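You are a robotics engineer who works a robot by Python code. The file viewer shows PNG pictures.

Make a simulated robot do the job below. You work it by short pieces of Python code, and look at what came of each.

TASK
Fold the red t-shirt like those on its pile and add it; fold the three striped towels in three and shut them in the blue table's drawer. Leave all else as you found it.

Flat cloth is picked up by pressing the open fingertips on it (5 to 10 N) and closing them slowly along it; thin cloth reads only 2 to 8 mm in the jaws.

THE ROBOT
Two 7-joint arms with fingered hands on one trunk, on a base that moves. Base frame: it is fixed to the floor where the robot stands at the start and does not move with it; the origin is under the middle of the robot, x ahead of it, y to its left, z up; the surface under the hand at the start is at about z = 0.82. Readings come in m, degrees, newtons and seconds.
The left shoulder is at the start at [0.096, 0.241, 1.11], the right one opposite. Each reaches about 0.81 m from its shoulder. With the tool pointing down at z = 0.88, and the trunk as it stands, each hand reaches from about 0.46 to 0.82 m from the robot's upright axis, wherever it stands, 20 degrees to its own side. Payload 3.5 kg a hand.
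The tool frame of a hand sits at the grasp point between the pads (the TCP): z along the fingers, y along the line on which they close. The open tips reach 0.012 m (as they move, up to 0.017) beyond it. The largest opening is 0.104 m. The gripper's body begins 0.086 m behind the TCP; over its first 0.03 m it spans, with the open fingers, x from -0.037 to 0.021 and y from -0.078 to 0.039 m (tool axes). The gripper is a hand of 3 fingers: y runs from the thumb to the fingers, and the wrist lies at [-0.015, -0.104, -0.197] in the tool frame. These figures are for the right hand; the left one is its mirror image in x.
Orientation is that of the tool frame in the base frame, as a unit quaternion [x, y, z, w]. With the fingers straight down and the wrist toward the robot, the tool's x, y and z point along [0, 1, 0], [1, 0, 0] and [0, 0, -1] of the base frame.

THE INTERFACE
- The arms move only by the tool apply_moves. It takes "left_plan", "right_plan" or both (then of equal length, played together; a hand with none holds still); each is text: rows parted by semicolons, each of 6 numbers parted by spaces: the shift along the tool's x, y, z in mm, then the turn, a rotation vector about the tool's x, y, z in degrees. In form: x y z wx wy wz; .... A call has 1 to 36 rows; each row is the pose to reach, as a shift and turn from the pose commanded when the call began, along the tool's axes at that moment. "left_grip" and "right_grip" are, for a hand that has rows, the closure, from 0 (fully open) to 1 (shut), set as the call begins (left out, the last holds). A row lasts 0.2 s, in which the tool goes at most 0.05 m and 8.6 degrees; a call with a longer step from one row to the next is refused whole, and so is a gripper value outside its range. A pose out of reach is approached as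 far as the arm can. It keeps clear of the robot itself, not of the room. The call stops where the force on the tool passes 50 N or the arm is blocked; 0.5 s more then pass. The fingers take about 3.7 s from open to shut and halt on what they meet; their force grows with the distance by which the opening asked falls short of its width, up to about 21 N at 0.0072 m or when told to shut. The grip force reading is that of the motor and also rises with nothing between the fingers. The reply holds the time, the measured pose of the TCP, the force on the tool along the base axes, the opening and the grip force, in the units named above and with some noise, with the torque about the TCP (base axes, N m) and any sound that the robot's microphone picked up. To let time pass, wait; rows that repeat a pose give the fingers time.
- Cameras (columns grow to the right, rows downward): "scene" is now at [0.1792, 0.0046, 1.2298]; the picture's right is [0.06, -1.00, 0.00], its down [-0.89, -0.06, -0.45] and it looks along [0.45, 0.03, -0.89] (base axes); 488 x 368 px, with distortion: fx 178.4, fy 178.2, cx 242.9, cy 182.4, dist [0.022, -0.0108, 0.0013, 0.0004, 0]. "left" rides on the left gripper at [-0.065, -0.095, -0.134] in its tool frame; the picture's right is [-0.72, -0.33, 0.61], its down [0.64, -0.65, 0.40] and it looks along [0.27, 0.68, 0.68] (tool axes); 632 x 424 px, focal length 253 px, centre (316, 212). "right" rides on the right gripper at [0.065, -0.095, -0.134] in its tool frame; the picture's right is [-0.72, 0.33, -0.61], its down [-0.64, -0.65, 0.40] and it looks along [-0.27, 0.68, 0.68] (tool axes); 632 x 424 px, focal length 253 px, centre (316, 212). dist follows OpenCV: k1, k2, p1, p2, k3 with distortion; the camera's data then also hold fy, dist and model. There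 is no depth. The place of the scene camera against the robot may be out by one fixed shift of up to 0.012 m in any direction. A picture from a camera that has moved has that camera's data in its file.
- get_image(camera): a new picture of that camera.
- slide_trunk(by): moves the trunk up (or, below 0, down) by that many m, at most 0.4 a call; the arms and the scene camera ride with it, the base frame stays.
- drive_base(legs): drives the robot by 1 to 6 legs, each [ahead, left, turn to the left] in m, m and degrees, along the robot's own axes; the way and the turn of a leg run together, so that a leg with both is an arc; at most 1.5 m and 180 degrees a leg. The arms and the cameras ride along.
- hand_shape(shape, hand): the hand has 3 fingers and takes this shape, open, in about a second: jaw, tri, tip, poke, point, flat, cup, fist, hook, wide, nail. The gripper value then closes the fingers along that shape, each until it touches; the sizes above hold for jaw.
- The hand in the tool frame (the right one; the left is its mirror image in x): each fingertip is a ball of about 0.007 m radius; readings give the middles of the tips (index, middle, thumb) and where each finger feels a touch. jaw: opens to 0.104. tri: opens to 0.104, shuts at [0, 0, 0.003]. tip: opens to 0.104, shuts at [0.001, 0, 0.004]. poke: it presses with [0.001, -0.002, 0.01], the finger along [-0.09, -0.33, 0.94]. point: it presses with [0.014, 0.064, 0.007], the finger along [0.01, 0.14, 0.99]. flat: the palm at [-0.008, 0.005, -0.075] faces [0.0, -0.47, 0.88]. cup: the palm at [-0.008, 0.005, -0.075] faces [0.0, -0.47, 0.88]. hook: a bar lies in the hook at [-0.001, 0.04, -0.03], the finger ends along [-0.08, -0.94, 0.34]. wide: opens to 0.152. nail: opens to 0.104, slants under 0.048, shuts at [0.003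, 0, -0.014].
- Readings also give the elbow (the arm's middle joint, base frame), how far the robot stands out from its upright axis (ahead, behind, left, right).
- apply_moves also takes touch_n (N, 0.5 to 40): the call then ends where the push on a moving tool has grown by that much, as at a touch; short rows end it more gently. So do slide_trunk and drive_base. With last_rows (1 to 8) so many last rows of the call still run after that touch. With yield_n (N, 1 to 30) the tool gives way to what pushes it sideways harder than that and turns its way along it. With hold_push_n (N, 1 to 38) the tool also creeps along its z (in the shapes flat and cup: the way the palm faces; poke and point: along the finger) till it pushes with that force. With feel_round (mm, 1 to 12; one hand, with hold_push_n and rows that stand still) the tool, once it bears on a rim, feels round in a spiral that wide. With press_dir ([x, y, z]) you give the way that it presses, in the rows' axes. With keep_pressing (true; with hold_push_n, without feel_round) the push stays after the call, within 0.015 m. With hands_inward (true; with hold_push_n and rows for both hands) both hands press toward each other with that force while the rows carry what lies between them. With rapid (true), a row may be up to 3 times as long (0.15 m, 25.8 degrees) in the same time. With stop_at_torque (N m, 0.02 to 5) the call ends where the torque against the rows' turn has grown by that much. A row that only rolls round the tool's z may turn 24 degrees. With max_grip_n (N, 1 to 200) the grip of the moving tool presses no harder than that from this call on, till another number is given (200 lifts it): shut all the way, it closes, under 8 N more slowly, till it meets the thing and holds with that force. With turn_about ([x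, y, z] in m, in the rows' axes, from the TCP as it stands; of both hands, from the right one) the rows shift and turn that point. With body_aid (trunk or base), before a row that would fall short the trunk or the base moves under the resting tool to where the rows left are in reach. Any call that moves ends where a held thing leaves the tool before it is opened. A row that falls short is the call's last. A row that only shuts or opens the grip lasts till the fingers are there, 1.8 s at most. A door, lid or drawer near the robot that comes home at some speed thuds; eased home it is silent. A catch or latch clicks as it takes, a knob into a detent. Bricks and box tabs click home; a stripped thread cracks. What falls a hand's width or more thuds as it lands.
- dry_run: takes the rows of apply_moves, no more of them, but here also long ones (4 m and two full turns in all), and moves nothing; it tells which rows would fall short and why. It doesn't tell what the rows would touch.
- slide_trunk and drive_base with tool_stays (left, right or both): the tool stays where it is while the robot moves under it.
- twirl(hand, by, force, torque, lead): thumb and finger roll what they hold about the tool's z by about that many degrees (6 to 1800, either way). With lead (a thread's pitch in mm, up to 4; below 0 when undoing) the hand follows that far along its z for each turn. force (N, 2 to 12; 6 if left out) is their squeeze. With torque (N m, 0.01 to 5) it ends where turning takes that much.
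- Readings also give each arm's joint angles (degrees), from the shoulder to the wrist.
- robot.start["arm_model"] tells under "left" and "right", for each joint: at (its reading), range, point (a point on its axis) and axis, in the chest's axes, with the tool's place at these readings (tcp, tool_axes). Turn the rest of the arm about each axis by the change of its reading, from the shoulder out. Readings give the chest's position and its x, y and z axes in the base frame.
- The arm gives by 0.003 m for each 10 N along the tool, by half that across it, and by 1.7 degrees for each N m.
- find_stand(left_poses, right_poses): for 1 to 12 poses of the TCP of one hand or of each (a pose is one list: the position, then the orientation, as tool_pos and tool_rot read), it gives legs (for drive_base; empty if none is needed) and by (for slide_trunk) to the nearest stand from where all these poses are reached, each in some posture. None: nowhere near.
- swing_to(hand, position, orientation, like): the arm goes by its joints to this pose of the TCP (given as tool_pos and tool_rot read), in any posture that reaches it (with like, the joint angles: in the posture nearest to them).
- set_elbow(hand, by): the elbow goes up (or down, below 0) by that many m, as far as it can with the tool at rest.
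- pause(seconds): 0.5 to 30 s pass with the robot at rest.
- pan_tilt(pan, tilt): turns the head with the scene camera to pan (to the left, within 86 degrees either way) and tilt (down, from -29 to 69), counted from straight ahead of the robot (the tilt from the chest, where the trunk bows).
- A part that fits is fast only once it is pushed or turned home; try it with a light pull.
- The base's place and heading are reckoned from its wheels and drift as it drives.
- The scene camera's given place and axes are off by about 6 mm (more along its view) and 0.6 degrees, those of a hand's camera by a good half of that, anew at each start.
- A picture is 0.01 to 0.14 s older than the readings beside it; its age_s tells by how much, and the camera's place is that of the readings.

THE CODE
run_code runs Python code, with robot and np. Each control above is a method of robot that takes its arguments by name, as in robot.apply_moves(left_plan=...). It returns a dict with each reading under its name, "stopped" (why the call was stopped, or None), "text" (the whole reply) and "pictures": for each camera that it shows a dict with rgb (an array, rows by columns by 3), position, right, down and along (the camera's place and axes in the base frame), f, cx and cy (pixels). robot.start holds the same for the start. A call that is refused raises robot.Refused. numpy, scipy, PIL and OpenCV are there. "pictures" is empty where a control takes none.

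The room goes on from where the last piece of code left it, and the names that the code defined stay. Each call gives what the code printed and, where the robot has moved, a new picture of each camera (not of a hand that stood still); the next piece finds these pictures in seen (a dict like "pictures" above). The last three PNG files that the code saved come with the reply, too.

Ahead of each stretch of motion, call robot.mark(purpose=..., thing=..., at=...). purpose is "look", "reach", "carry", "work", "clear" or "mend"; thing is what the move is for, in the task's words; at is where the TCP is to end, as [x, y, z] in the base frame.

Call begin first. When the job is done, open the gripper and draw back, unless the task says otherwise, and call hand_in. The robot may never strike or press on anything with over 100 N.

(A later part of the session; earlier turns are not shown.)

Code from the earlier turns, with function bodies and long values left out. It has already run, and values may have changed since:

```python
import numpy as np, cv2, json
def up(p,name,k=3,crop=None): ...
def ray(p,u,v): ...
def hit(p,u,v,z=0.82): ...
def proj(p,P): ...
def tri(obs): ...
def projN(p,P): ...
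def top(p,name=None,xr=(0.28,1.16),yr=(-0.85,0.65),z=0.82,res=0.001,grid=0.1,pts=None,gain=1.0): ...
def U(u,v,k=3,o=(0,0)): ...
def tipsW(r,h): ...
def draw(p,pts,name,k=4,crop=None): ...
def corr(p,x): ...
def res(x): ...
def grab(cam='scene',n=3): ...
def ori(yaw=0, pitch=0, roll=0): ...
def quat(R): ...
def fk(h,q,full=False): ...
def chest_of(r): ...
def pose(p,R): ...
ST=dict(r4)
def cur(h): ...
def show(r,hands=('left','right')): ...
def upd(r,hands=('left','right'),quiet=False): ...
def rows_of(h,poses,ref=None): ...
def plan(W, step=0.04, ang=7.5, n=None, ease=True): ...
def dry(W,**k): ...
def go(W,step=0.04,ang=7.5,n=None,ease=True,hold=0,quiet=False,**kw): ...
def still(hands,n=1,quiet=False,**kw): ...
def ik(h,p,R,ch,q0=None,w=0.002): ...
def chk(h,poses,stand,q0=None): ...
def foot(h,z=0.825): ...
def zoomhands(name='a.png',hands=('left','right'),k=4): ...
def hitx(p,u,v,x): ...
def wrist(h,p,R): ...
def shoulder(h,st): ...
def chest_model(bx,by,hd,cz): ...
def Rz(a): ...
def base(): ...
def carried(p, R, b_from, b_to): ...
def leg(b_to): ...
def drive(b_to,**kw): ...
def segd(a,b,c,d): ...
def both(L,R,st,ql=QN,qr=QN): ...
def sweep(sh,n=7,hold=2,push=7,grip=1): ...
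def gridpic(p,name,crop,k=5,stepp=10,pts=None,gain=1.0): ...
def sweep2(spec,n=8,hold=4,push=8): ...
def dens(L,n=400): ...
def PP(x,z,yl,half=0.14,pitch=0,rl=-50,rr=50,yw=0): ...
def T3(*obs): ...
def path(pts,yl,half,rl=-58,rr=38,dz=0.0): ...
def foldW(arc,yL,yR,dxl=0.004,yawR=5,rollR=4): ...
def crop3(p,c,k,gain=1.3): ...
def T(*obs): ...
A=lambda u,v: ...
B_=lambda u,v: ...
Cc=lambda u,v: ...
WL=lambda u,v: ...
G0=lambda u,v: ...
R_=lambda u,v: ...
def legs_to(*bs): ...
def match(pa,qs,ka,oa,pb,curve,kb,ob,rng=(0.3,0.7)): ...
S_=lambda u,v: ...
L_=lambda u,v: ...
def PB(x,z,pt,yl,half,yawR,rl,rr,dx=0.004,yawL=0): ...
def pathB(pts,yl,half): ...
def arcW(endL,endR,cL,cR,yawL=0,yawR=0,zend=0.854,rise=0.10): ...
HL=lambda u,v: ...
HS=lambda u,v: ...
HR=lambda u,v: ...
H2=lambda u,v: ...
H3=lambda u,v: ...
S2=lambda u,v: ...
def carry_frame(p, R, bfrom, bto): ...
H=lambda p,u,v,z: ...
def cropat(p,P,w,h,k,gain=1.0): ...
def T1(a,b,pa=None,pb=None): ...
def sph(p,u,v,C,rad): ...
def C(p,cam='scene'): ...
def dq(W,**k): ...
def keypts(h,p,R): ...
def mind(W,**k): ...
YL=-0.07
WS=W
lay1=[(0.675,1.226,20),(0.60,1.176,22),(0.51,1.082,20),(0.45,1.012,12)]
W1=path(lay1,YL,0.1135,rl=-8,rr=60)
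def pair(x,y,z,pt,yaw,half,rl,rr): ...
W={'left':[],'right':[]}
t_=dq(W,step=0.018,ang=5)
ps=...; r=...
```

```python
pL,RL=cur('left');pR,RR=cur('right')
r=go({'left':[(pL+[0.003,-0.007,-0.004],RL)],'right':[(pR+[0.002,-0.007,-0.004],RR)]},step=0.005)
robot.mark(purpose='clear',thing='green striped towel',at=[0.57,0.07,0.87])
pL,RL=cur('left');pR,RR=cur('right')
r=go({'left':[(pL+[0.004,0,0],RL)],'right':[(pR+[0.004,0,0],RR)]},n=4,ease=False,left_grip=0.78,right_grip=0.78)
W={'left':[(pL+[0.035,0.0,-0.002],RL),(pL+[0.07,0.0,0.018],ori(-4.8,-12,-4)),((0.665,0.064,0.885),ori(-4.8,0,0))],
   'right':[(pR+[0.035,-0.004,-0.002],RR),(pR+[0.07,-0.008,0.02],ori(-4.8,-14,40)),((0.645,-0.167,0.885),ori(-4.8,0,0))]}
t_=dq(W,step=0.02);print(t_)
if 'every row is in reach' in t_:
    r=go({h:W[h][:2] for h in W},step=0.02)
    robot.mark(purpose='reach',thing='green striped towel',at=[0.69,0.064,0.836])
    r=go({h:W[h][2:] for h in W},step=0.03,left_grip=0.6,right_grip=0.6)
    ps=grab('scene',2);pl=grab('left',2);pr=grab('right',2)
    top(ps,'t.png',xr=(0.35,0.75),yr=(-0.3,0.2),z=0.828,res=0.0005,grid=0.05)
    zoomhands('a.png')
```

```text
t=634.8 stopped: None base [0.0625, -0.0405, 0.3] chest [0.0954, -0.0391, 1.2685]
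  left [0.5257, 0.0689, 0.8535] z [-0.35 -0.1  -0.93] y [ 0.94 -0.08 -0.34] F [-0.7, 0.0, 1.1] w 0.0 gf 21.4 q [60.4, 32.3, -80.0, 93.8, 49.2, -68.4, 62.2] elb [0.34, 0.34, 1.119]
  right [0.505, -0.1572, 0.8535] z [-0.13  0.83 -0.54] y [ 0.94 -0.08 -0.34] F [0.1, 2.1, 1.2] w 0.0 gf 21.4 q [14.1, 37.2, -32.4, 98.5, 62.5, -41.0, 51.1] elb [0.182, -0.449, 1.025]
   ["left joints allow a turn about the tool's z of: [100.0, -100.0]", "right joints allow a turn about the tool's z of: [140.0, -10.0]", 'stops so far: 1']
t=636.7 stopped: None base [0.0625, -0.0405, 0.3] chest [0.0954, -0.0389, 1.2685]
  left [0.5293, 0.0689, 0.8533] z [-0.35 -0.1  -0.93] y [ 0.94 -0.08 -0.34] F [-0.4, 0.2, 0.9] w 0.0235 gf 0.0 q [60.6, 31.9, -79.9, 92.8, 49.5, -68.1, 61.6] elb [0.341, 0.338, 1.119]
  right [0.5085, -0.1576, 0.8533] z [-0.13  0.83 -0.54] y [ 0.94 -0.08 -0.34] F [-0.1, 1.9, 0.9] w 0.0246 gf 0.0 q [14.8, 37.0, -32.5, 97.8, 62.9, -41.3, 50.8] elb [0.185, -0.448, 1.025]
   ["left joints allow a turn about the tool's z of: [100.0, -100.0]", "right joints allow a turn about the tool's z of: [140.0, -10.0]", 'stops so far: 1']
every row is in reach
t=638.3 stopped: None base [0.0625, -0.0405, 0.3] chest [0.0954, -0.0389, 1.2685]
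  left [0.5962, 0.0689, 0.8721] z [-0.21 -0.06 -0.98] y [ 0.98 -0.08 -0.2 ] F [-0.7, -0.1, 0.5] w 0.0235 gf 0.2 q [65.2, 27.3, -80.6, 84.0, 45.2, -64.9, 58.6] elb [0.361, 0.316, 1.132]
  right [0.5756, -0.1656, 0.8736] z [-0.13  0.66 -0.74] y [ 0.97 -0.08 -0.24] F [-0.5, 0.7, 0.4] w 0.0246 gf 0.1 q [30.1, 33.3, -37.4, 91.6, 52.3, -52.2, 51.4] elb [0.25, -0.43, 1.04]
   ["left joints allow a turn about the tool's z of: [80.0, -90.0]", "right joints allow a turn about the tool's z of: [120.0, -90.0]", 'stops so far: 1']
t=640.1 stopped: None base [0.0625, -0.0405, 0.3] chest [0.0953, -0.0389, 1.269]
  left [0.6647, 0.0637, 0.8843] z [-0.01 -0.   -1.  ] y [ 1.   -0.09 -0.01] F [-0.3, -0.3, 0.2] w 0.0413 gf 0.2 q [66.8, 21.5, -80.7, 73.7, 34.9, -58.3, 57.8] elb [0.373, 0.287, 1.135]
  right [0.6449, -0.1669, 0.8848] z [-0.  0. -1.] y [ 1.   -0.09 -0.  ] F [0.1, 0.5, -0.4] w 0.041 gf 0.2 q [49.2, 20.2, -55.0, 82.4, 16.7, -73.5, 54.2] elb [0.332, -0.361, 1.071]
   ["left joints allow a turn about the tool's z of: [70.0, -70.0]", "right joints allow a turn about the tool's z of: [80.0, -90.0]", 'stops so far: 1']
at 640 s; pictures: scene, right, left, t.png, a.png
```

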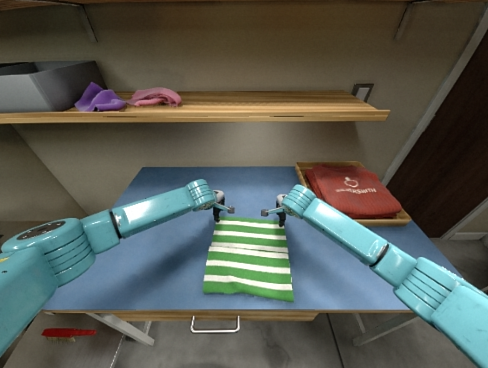

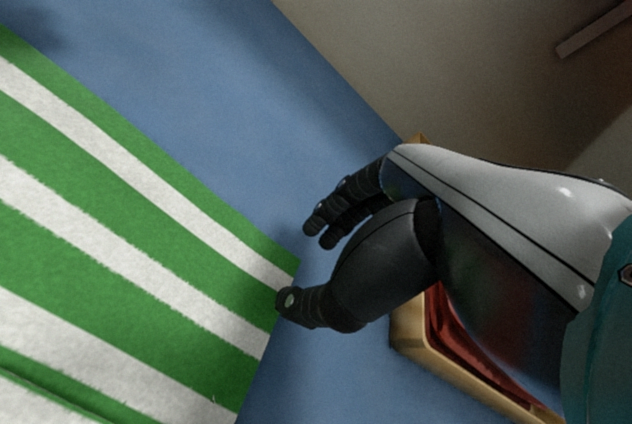

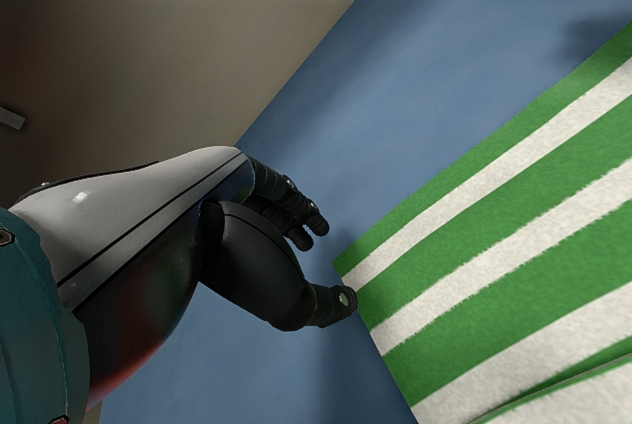

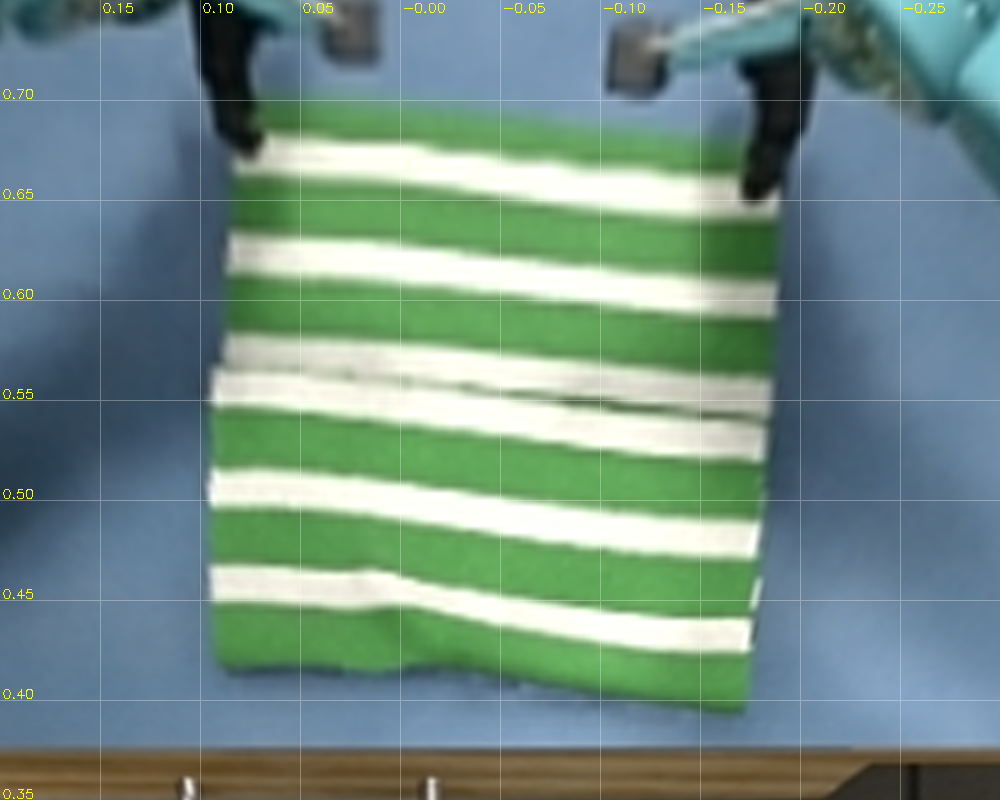

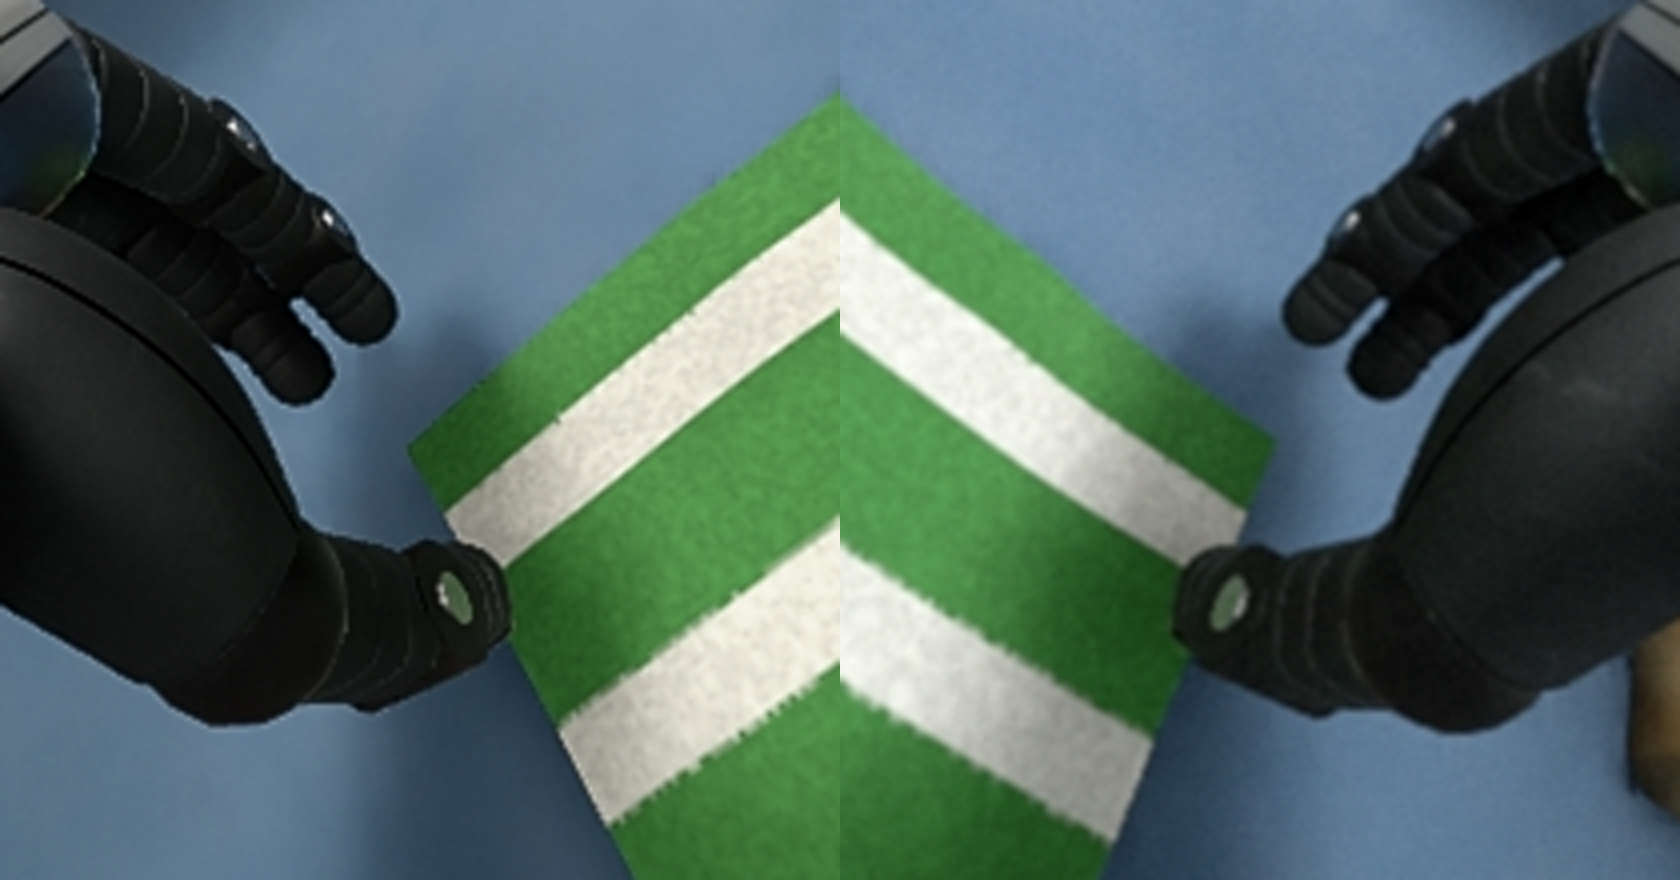

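```python
cl=hit(pl,332,262,0.8255);cr=hit(pr,298.5,259.5,0.8255);print(np.round(cl,3),np.round(cr,3))
ex=np.array([np.cos(np.radians(-4.8)),np.sin(np.radians(-4.8)),0]);ey=np.array([-ex[1],ex[0],0])
gl=cl-0.015*ex-0.021*ey;gr=cr-0.015*ex+0.021*ey;gl[2]=gr[2]=0.838
Rg=ori(-4.8,0,0)
W={'left':[(gl+[-0.004,0,0.018],Rg),(gl,Rg)],'right':[(gr+[-0.004,0,0.018],Rg),(gr,Rg)]}
t_=dq(W,step=0.02);print(t_)
if 'every row is in reach' in t_:
    r=go(W,step=0.02)
    r=still(['left','right'],n=6,hold_push_n=7)
    print(tipsW(ST,'left'),tipsW(ST,'right'))
    r=sweep({'left':-18,'right':-18},n=7,hold=3,push=7)
    zoomhands('a.png')
```

```text
[0.703 0.081 0.826] [ 0.68  -0.188  0.826]
every row is in reach
t=641.4 stopped: None base [0.0625, -0.0404, 0.3] chest [0.0953, -0.0389, 1.2683]
  left [0.6863, 0.0625, 0.8387] z [ 0.    0.01 -1.  ] y [ 1.   -0.09  0.  ] F [0.1, -0.6, 0.5] w 0.0413 gf 0.0 q [65.3, 14.8, -83.2, 57.9, 34.8, -48.7, 55.0] elb [0.376, 0.252, 1.123]
  right [0.6668, -0.1661, 0.8385] z [ 0.01  0.   -1.  ] y [ 1.   -0.08  0.01] F [0.9, 0.4, 0.0] w 0.041 gf 0.0 q [49.1, 15.7, -55.9, 68.5, 14.8, -62.6, 52.4] elb [0.3361, -0.337, 1.066]
   ["left joints allow a turn about the tool's z of: [20.0, -50.0]", "right joints allow a turn about the tool's z of: [60.0, -70.0]", 'stops so far: 1']
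t=643.1 stopped: None base [0.0625, -0.0405, 0.3] chest [0.0943, -0.0389, 1.2683]
  left [0.6866, 0.0613, 0.8328] z [ 0.    0.01 -1.  ] y [ 1.   -0.09 -0.  ] F [0.6, 0.4, 7.1] w 0.0413 gf 0.1 q [64.8, 13.8, -83.1, 55.8, 35.0, -47.5, 54.3] elb [0.376, 0.247, 1.12]
  right [0.6676, -0.1659, 0.834] z [ 0.  0. -1.] y [ 1.   -0.08  0.  ] F [-0.3, -0.9, 7.7] w 0.041 gf 0.0 q [49.2, 15.1, -55.8, 66.8, 14.9, -61.6, 52.0] elb [0.336, -0.334, 1.066]
   ['left_mean force: [-0.02, -0.09, 4.36]', 'right_mean force: [0.03, -0.1, 5.63]', "left joints allow a turn about the tool's z of: [20.0, -50.0]", "right joints allow a turn about the tool's z of: [50.0, -70.0]", 'stops so far: 1']
[[0.7138 0.0537 0.8289]
 [0.7145 0.0698 0.8289]
 [0.6587 0.0645 0.8292]] [[ 0.6965 -0.1621  0.83  ]
 [ 0.6942 -0.1788  0.8303]
 [ 0.6387 -0.1644  0.8307]]
t=645.6 stopped: None base [0.0625, -0.0404, 0.3] chest [0.0947, -0.0389, 1.2683]
  left [0.6704, 0.0629, 0.8336] z [ 0.01  0.01 -1.  ] y [ 1.   -0.09  0.01] F [2.2, -0.3, 7.6] w 0.0 gf 21.4 q [63.5, 17.2, -83.0, 63.5, 31.5, -50.4, 58.3] elb [0.369, 0.265, 1.116]
  right [0.6511, -0.1643, 0.8345] z [ 0.01  0.   -1.  ] y [ 1.   -0.08  0.01] F [3.2, -1.1, 8.2] w 0.0 gf 21.0 q [46.6, 17.1, -55.8, 73.0, 12.9, -64.1, 54.2] elb [0.326, -0.344, 1.058]
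   ['left_mean force: [3.09, -0.17, 8.07]', 'right_mean force: [3.91, -0.22, 6.93]', "left joints allow a turn about the tool's z of: [30.0, -60.0]", "right joints allow a turn about the tool's z of: [60.0, -80.0]", 'stops so far: 1']
[[[-0.0059, 0.0032, 0.0039], [0.0108, 0.0034, 0.0064], [0.0007, -0.0123, 0.0045]], [[0.0068, 0.004, 0.0049], [-0.0112, 0.004, 0.0059], [0.0006, -0.0126, 0.0041]]]
at 646 s; pictures: scene, right, left, a.png
```

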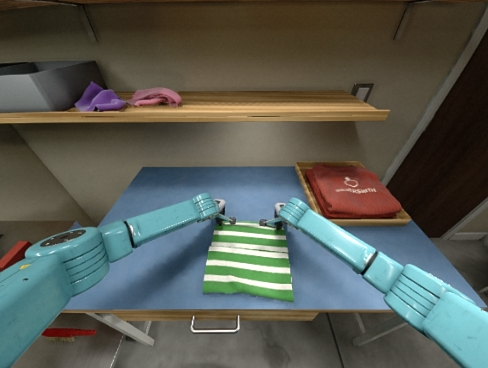

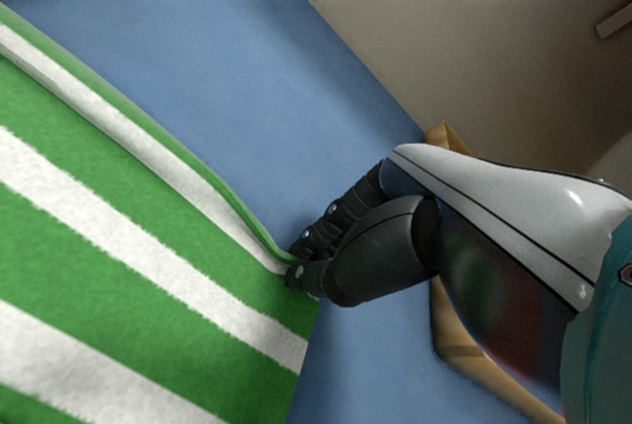

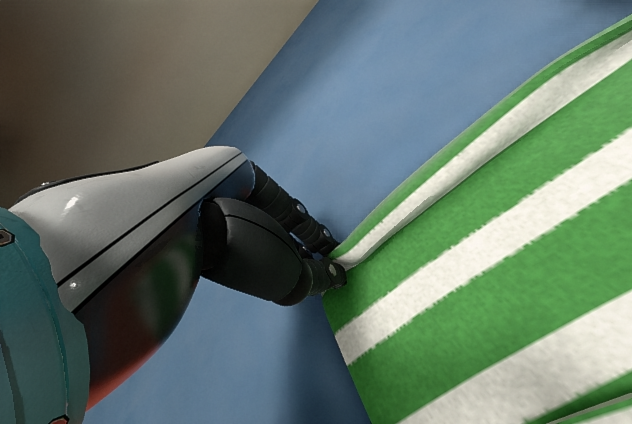

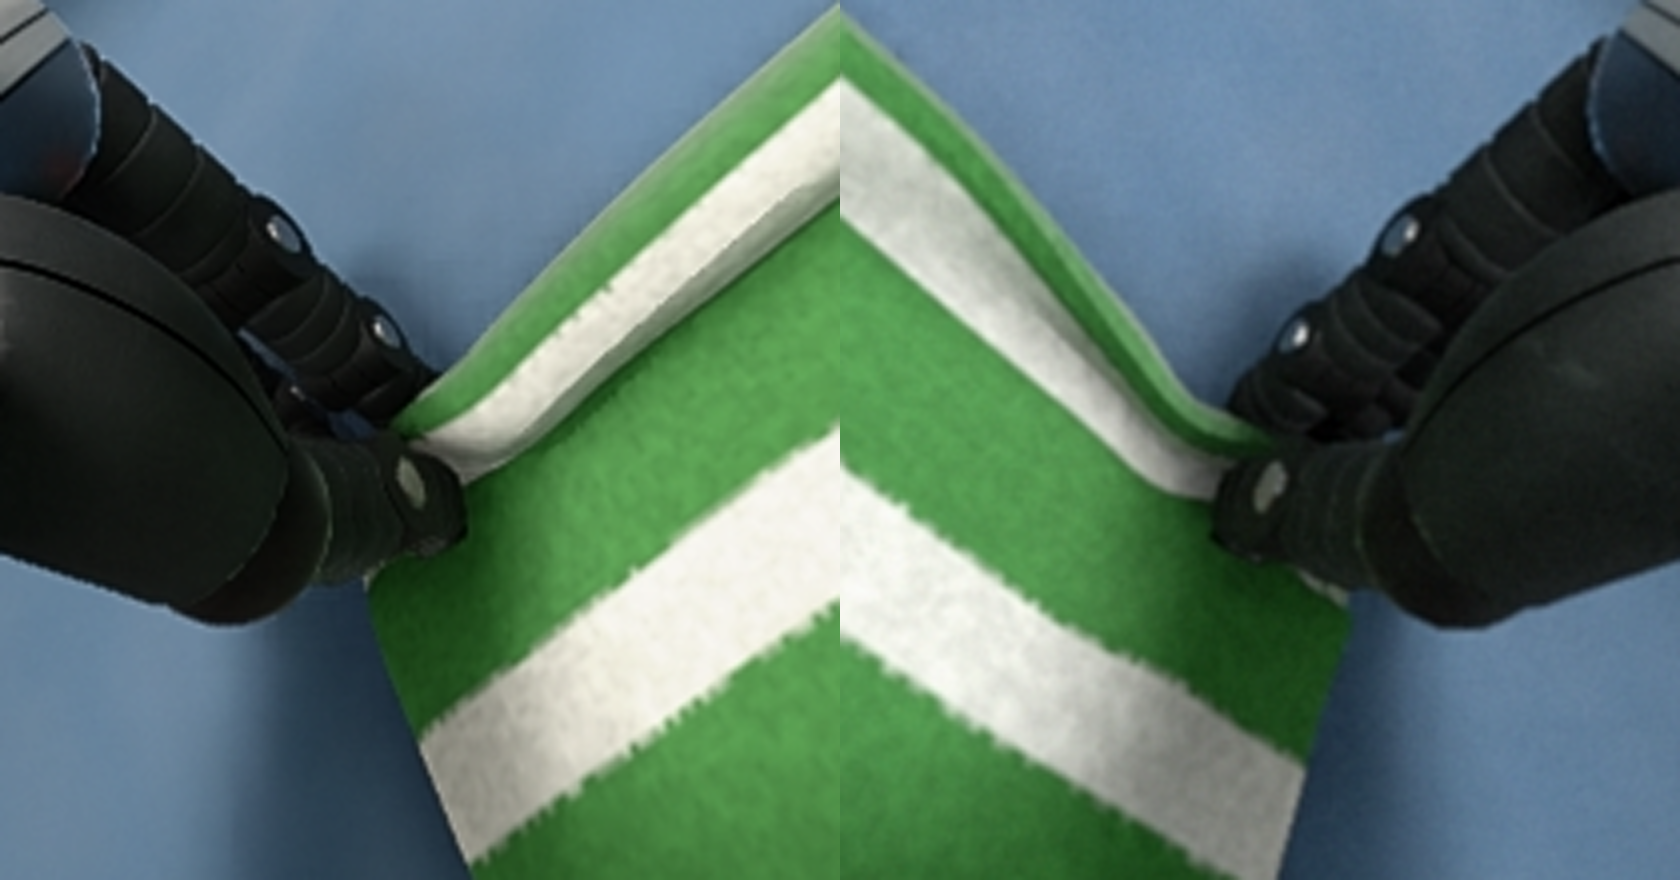

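```python
robot.mark(purpose='work',thing='green striped towel',at=[0.470,0.074,0.854])
W=arcW((0.470,0.074),(0.449,-0.153),0.569,0.548,yawL=-4.8,yawR=-4.8,zend=0.852,rise=0.095)
print(np.round([p for p,R in W['left']],3))
t_=dq(W,step=0.02,ang=5);print(t_)
if 'every row is in reach' in t_:
    r=go(W,step=0.02,ang=5)
    print(r['left_fingertips'],r['right_fingertips'])
    ps=grab('scene',2)
    top(ps,'t.png',xr=(0.35,0.65),yr=(-0.3,0.2),z=0.835,res=0.0005,grid=0.05)
    zoomhands('a.png')
```

```text
[[0.65  0.065 0.88 ]
 [0.603 0.068 0.914]
 [0.54  0.07  0.915]
 [0.494 0.072 0.887]
 [0.47  0.074 0.852]]
every row is in reach
t=649.5 stopped: None base [0.0625, -0.0405, 0.3] chest [0.0954, -0.0388, 1.2684]
  left [0.4676, 0.074, 0.8479] z [ 0.41 -0.03 -0.91] y [ 0.91 -0.07  0.42] F [0.8, -0.9, 1.3] w 0.0 gf 21.1 q [39.6, 39.1, -93.2, 118.0, -29.6, -77.3, 95.4] elb [0.256, 0.37, 1.059]
  right [0.4468, -0.1521, 0.8488] z [ 0.41 -0.04 -0.91] y [ 0.91 -0.08  0.41] F [0.3, 1.5, 1.9] w 0.0 gf 20.8 q [18.1, 32.3, -72.8, 118.7, -39.0, -82.2, 84.0] elb [0.187, -0.417, 1.006]
   ["left joints allow a turn about the tool's z of: [100.0, -100.0]", "right joints allow a turn about the tool's z of: [80.0, -130.0]", 'stops so far: 1']
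[[-0.007, 0.0059, 0.005], [0.0076, -0.002, 0.0039], [-0.0019, -0.0098, 0.0028]] [[0.0074, 0.0037, 0.0038], [-0.0066, 0.0039, 0.0058], [0.0006, -0.0126, 0.0041]]
at 650 s; pictures: scene, right, left, t.png, a.png
```

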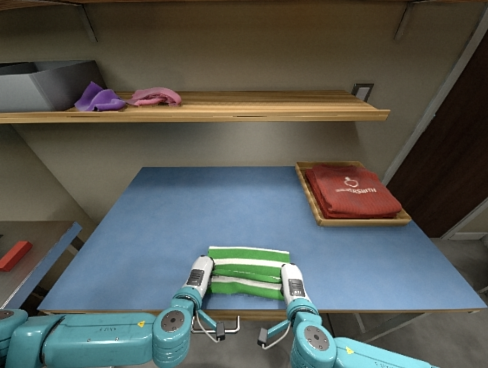

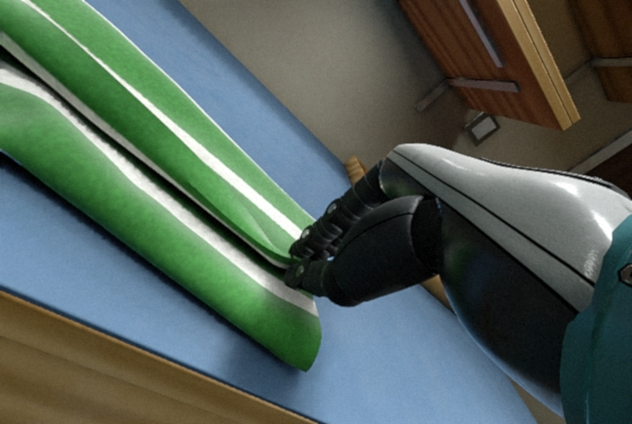

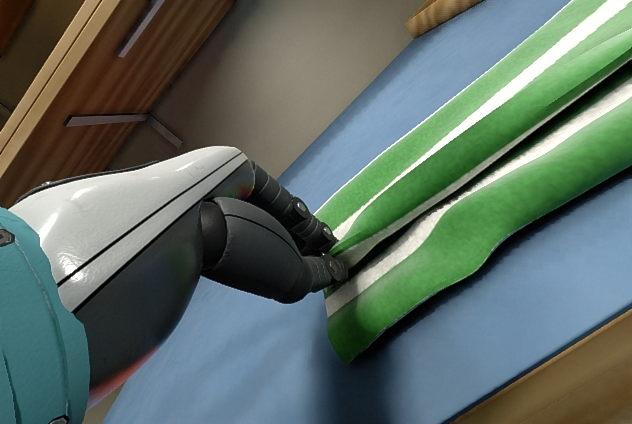

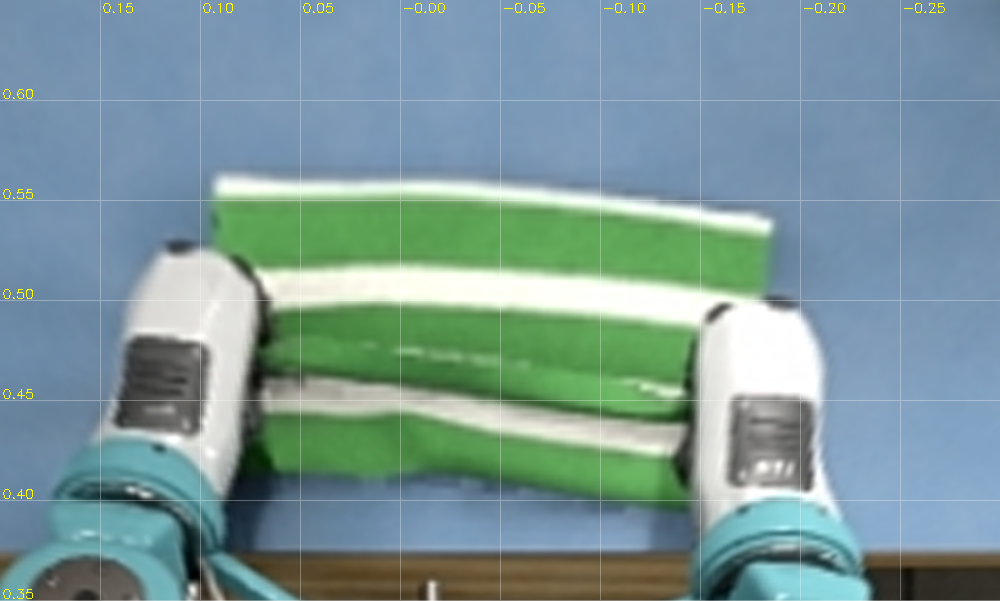

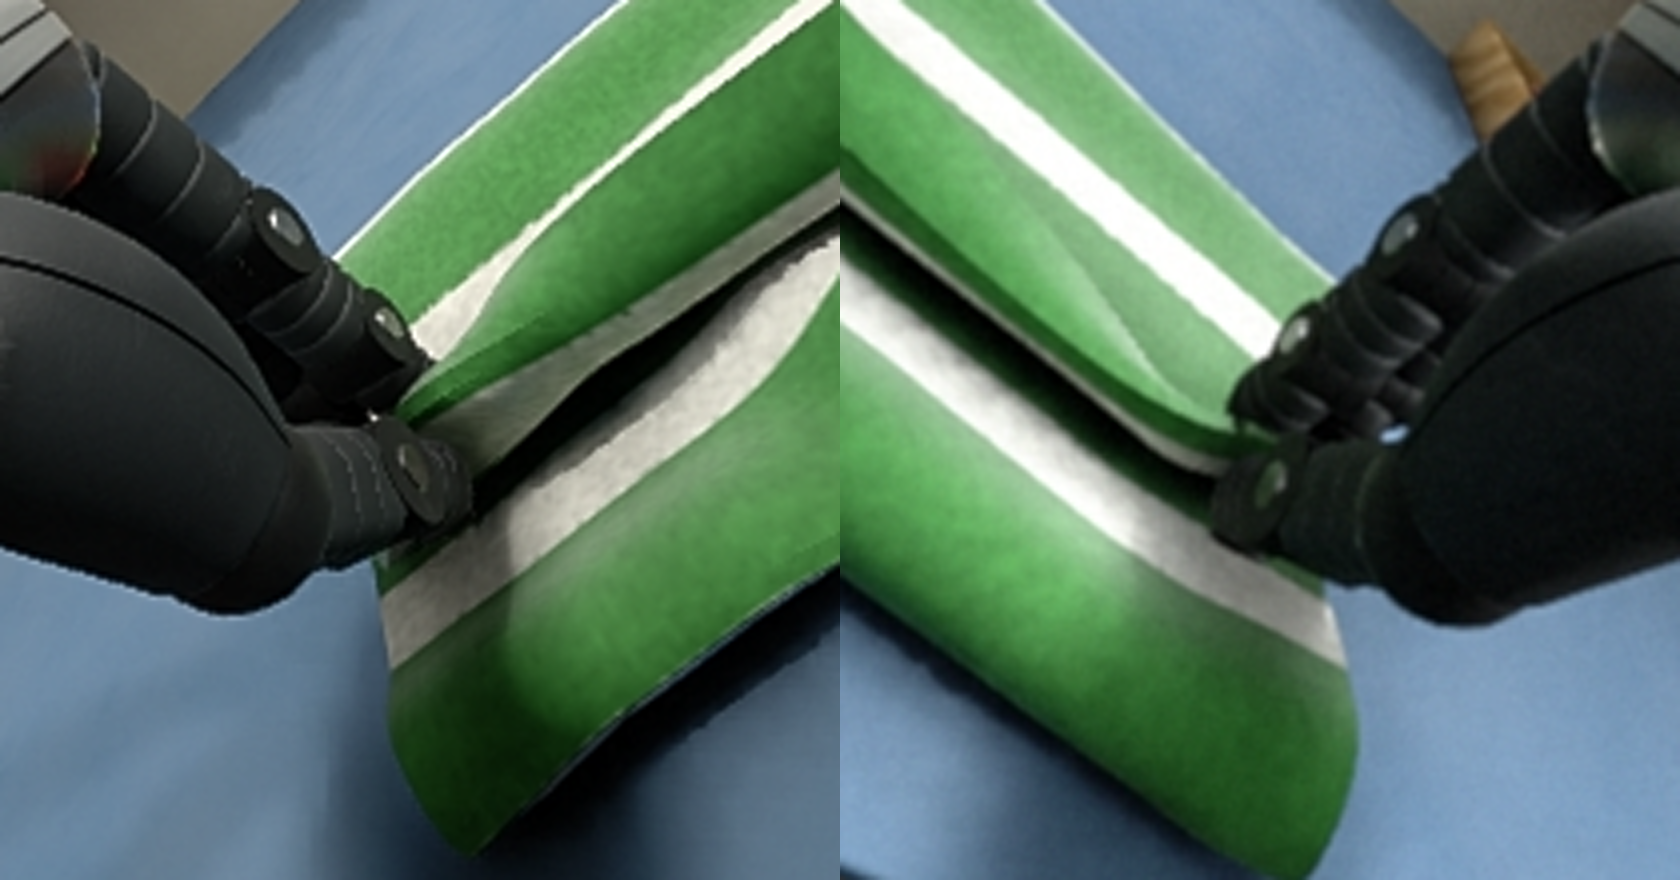

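```python
robot.mark(purpose='clear',thing='green striped towel',at=[0.39,0.08,0.89])
pL,RL=cur('left');pR,RR=cur('right')
r=go({'left':[(pL-0.004*ex+[0,0,0.002],RL)],'right':[(pR-0.004*ex+[0,0,0.002],RR)]},n=4,ease=False,left_grip=0.76,right_grip=0.76)
zoomhands('b.png')
W={h:[(p-0.028*ex+[0,0,0.004],ori(-4.8,18,0)),(p-0.058*ex+[0,0,0.008],ori(-4.8,14,0)),(p-0.075*ex+[0,0,0.04],ori(-4.8,13,0))] for h,p in (('left',pL),('right',pR))}
t_=dq(W,step=0.015);print(t_)
if 'every row is in reach' in t_:
    r=go(W,step=0.015)
    ps=grab('scene',2);pl=grab('left',2);pr=grab('right',2)
    top(ps,'t.png',xr=(0.35,0.65),yr=(-0.3,0.2),z=0.835,res=0.0005,grid=0.05)
    zoomhands('a.png')
```

```text
t=650.8 stopped: None base [0.0625, -0.0404, 0.3] chest [0.0954, -0.0388, 1.2685]
  left [0.464, 0.0749, 0.8492] z [ 0.41 -0.03 -0.91] y [ 0.91 -0.07  0.42] F [0.4, -0.8, 0.8] w 0.0267 gf 0.1 q [40.1, 39.4, -94.3, 118.8, -29.7, -78.1, 95.9] elb [0.257, 0.371, 1.061]
  right [0.443, -0.1521, 0.8504] z [ 0.41 -0.04 -0.91] y [ 0.91 -0.08  0.41] F [0.2, 0.8, 0.4] w 0.0275 gf 0.0 q [17.6, 32.4, -72.9, 119.4, -39.4, -82.7, 83.8] elb [0.185, -0.418, 1.006]
   ["left joints allow a turn about the tool's z of: [100.0, -100.0]", "right joints allow a turn about the tool's z of: [80.0, -130.0]", 'stops so far: 1']
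right hand would fall short: row 7, 8 (row 7: the arm would meet the robot's body; short by 0.018 m and 0.0 degrees; the last pose is in reach with the trunk moved by 0.05 m; with body_aid the robot looks for a place from which the rows are in reach)
at 651 s; pictures: scene, right, left, b.png
```

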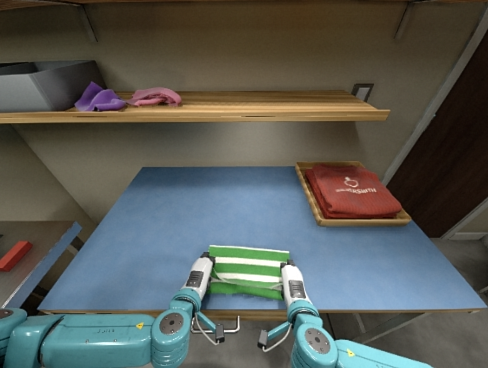

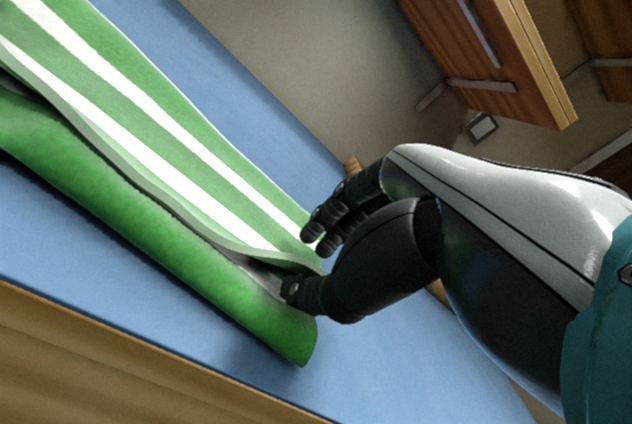

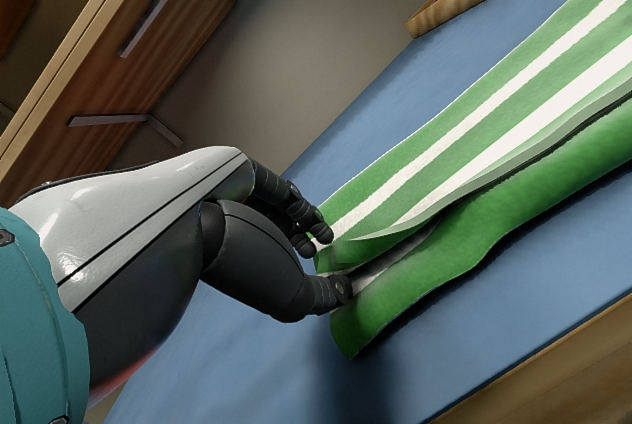

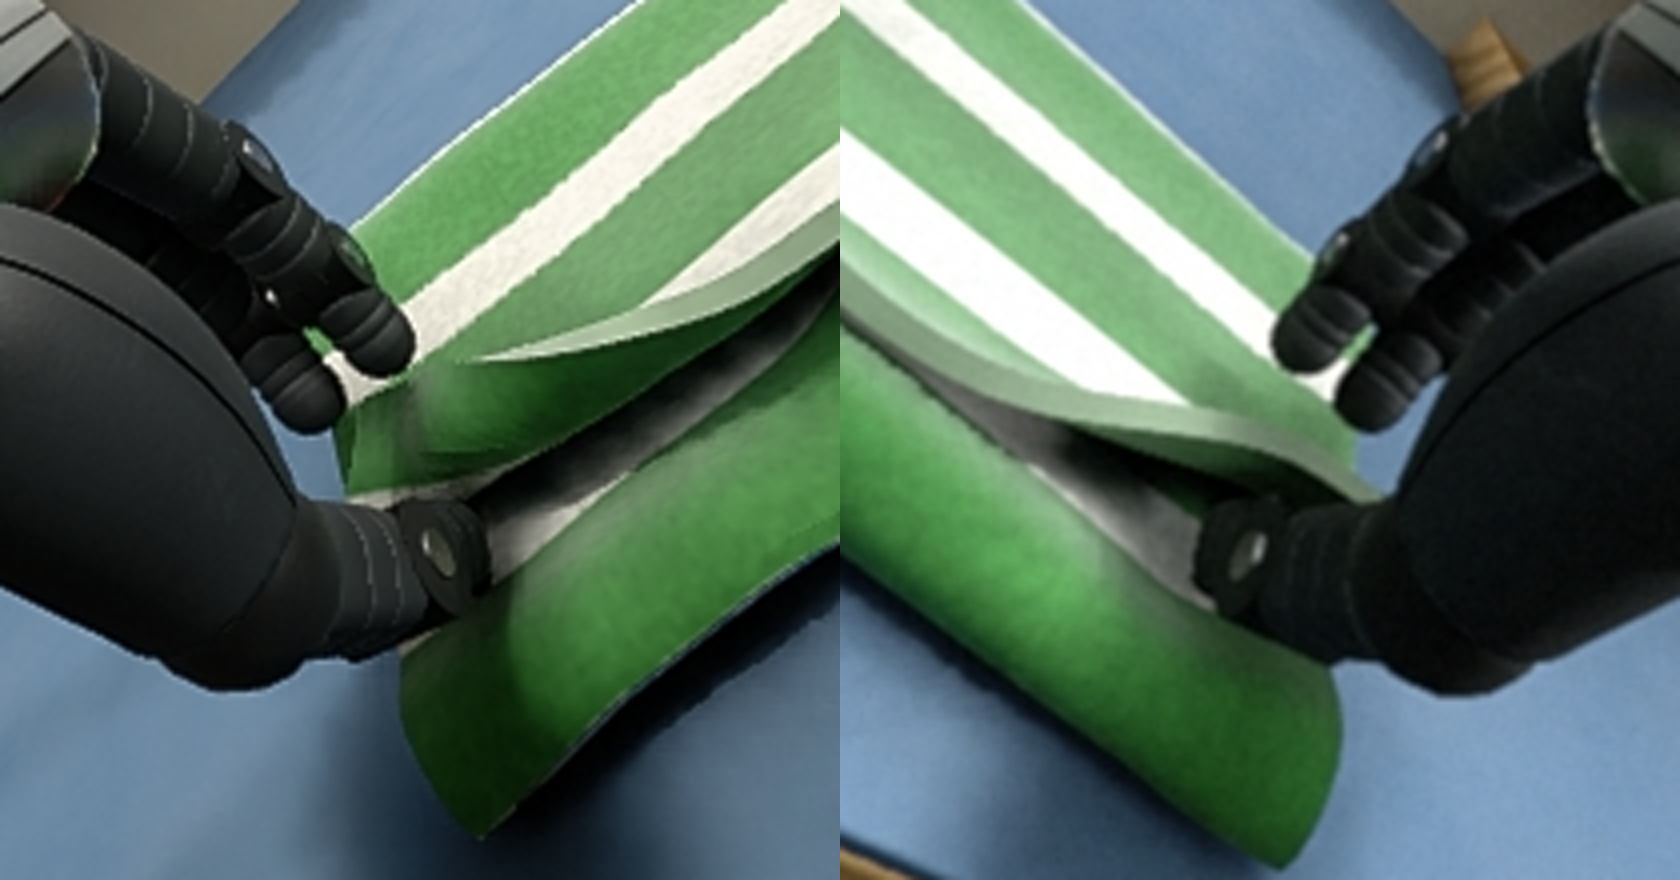

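```python
W={h:[(p-0.014*ex+[0,0,0.000],ori(-4.8,10,0)),(p-0.040*ex+[0,0,0.003],ori(-4.8,1,0)),(p-0.058*ex+[0,0,0.012],ori(-4.8,-2,0)),(p-0.058*ex+[0,0,0.045],ori(-4.8,0,0))] for h,p in (('left',pL),('right',pR))}
t_=dq(W,step=0.012,ang=5);print(t_)
if 'every row is in reach' in t_:
    r=go(W,step=0.012,ang=5)
    ps=grab('scene',2);pl=grab('left',2);pr=grab('right',2)
    top(ps,'t.png',xr=(0.35,0.65),yr=(-0.3,0.2),z=0.835,res=0.0005,grid=0.05)
    up(pl,'l.png',2);up(pr,'r.png',2)
```

```text
every row is in reach
t=653.5 stopped: None base [0.0625, -0.0404, 0.3] chest [0.0953, -0.0388, 1.2688]
  left [0.4098, 0.0791, 0.8929] z [ 0. -0. -1.] y [ 1.   -0.09  0.  ] F [-0.5, -0.4, 0.0] w 0.0267 gf 0.0 q [48.4, 41.9, -86.2, 134.2, 9.4, -89.5, 83.5] elb [0.283, 0.382, 1.092]
  right [0.3888, -0.1477, 0.8937] z [ 0.  0. -1.] y [ 1.   -0.08  0.  ] F [0.6, 0.1, -0.7] w 0.0273 gf 0.0 q [21.8, 31.2, -63.6, 135.7, -6.2, -102.0, 70.3] elb [0.209, -0.413, 1.011]
   ["left joints allow a turn about the tool's z of: [270.0, -30.0]", "right joints allow a turn about the tool's z of: [40.0, -290.0]", 'stops so far: 1']
at 653 s; pictures: scene, right, left, t.png, l.png, r.png
```

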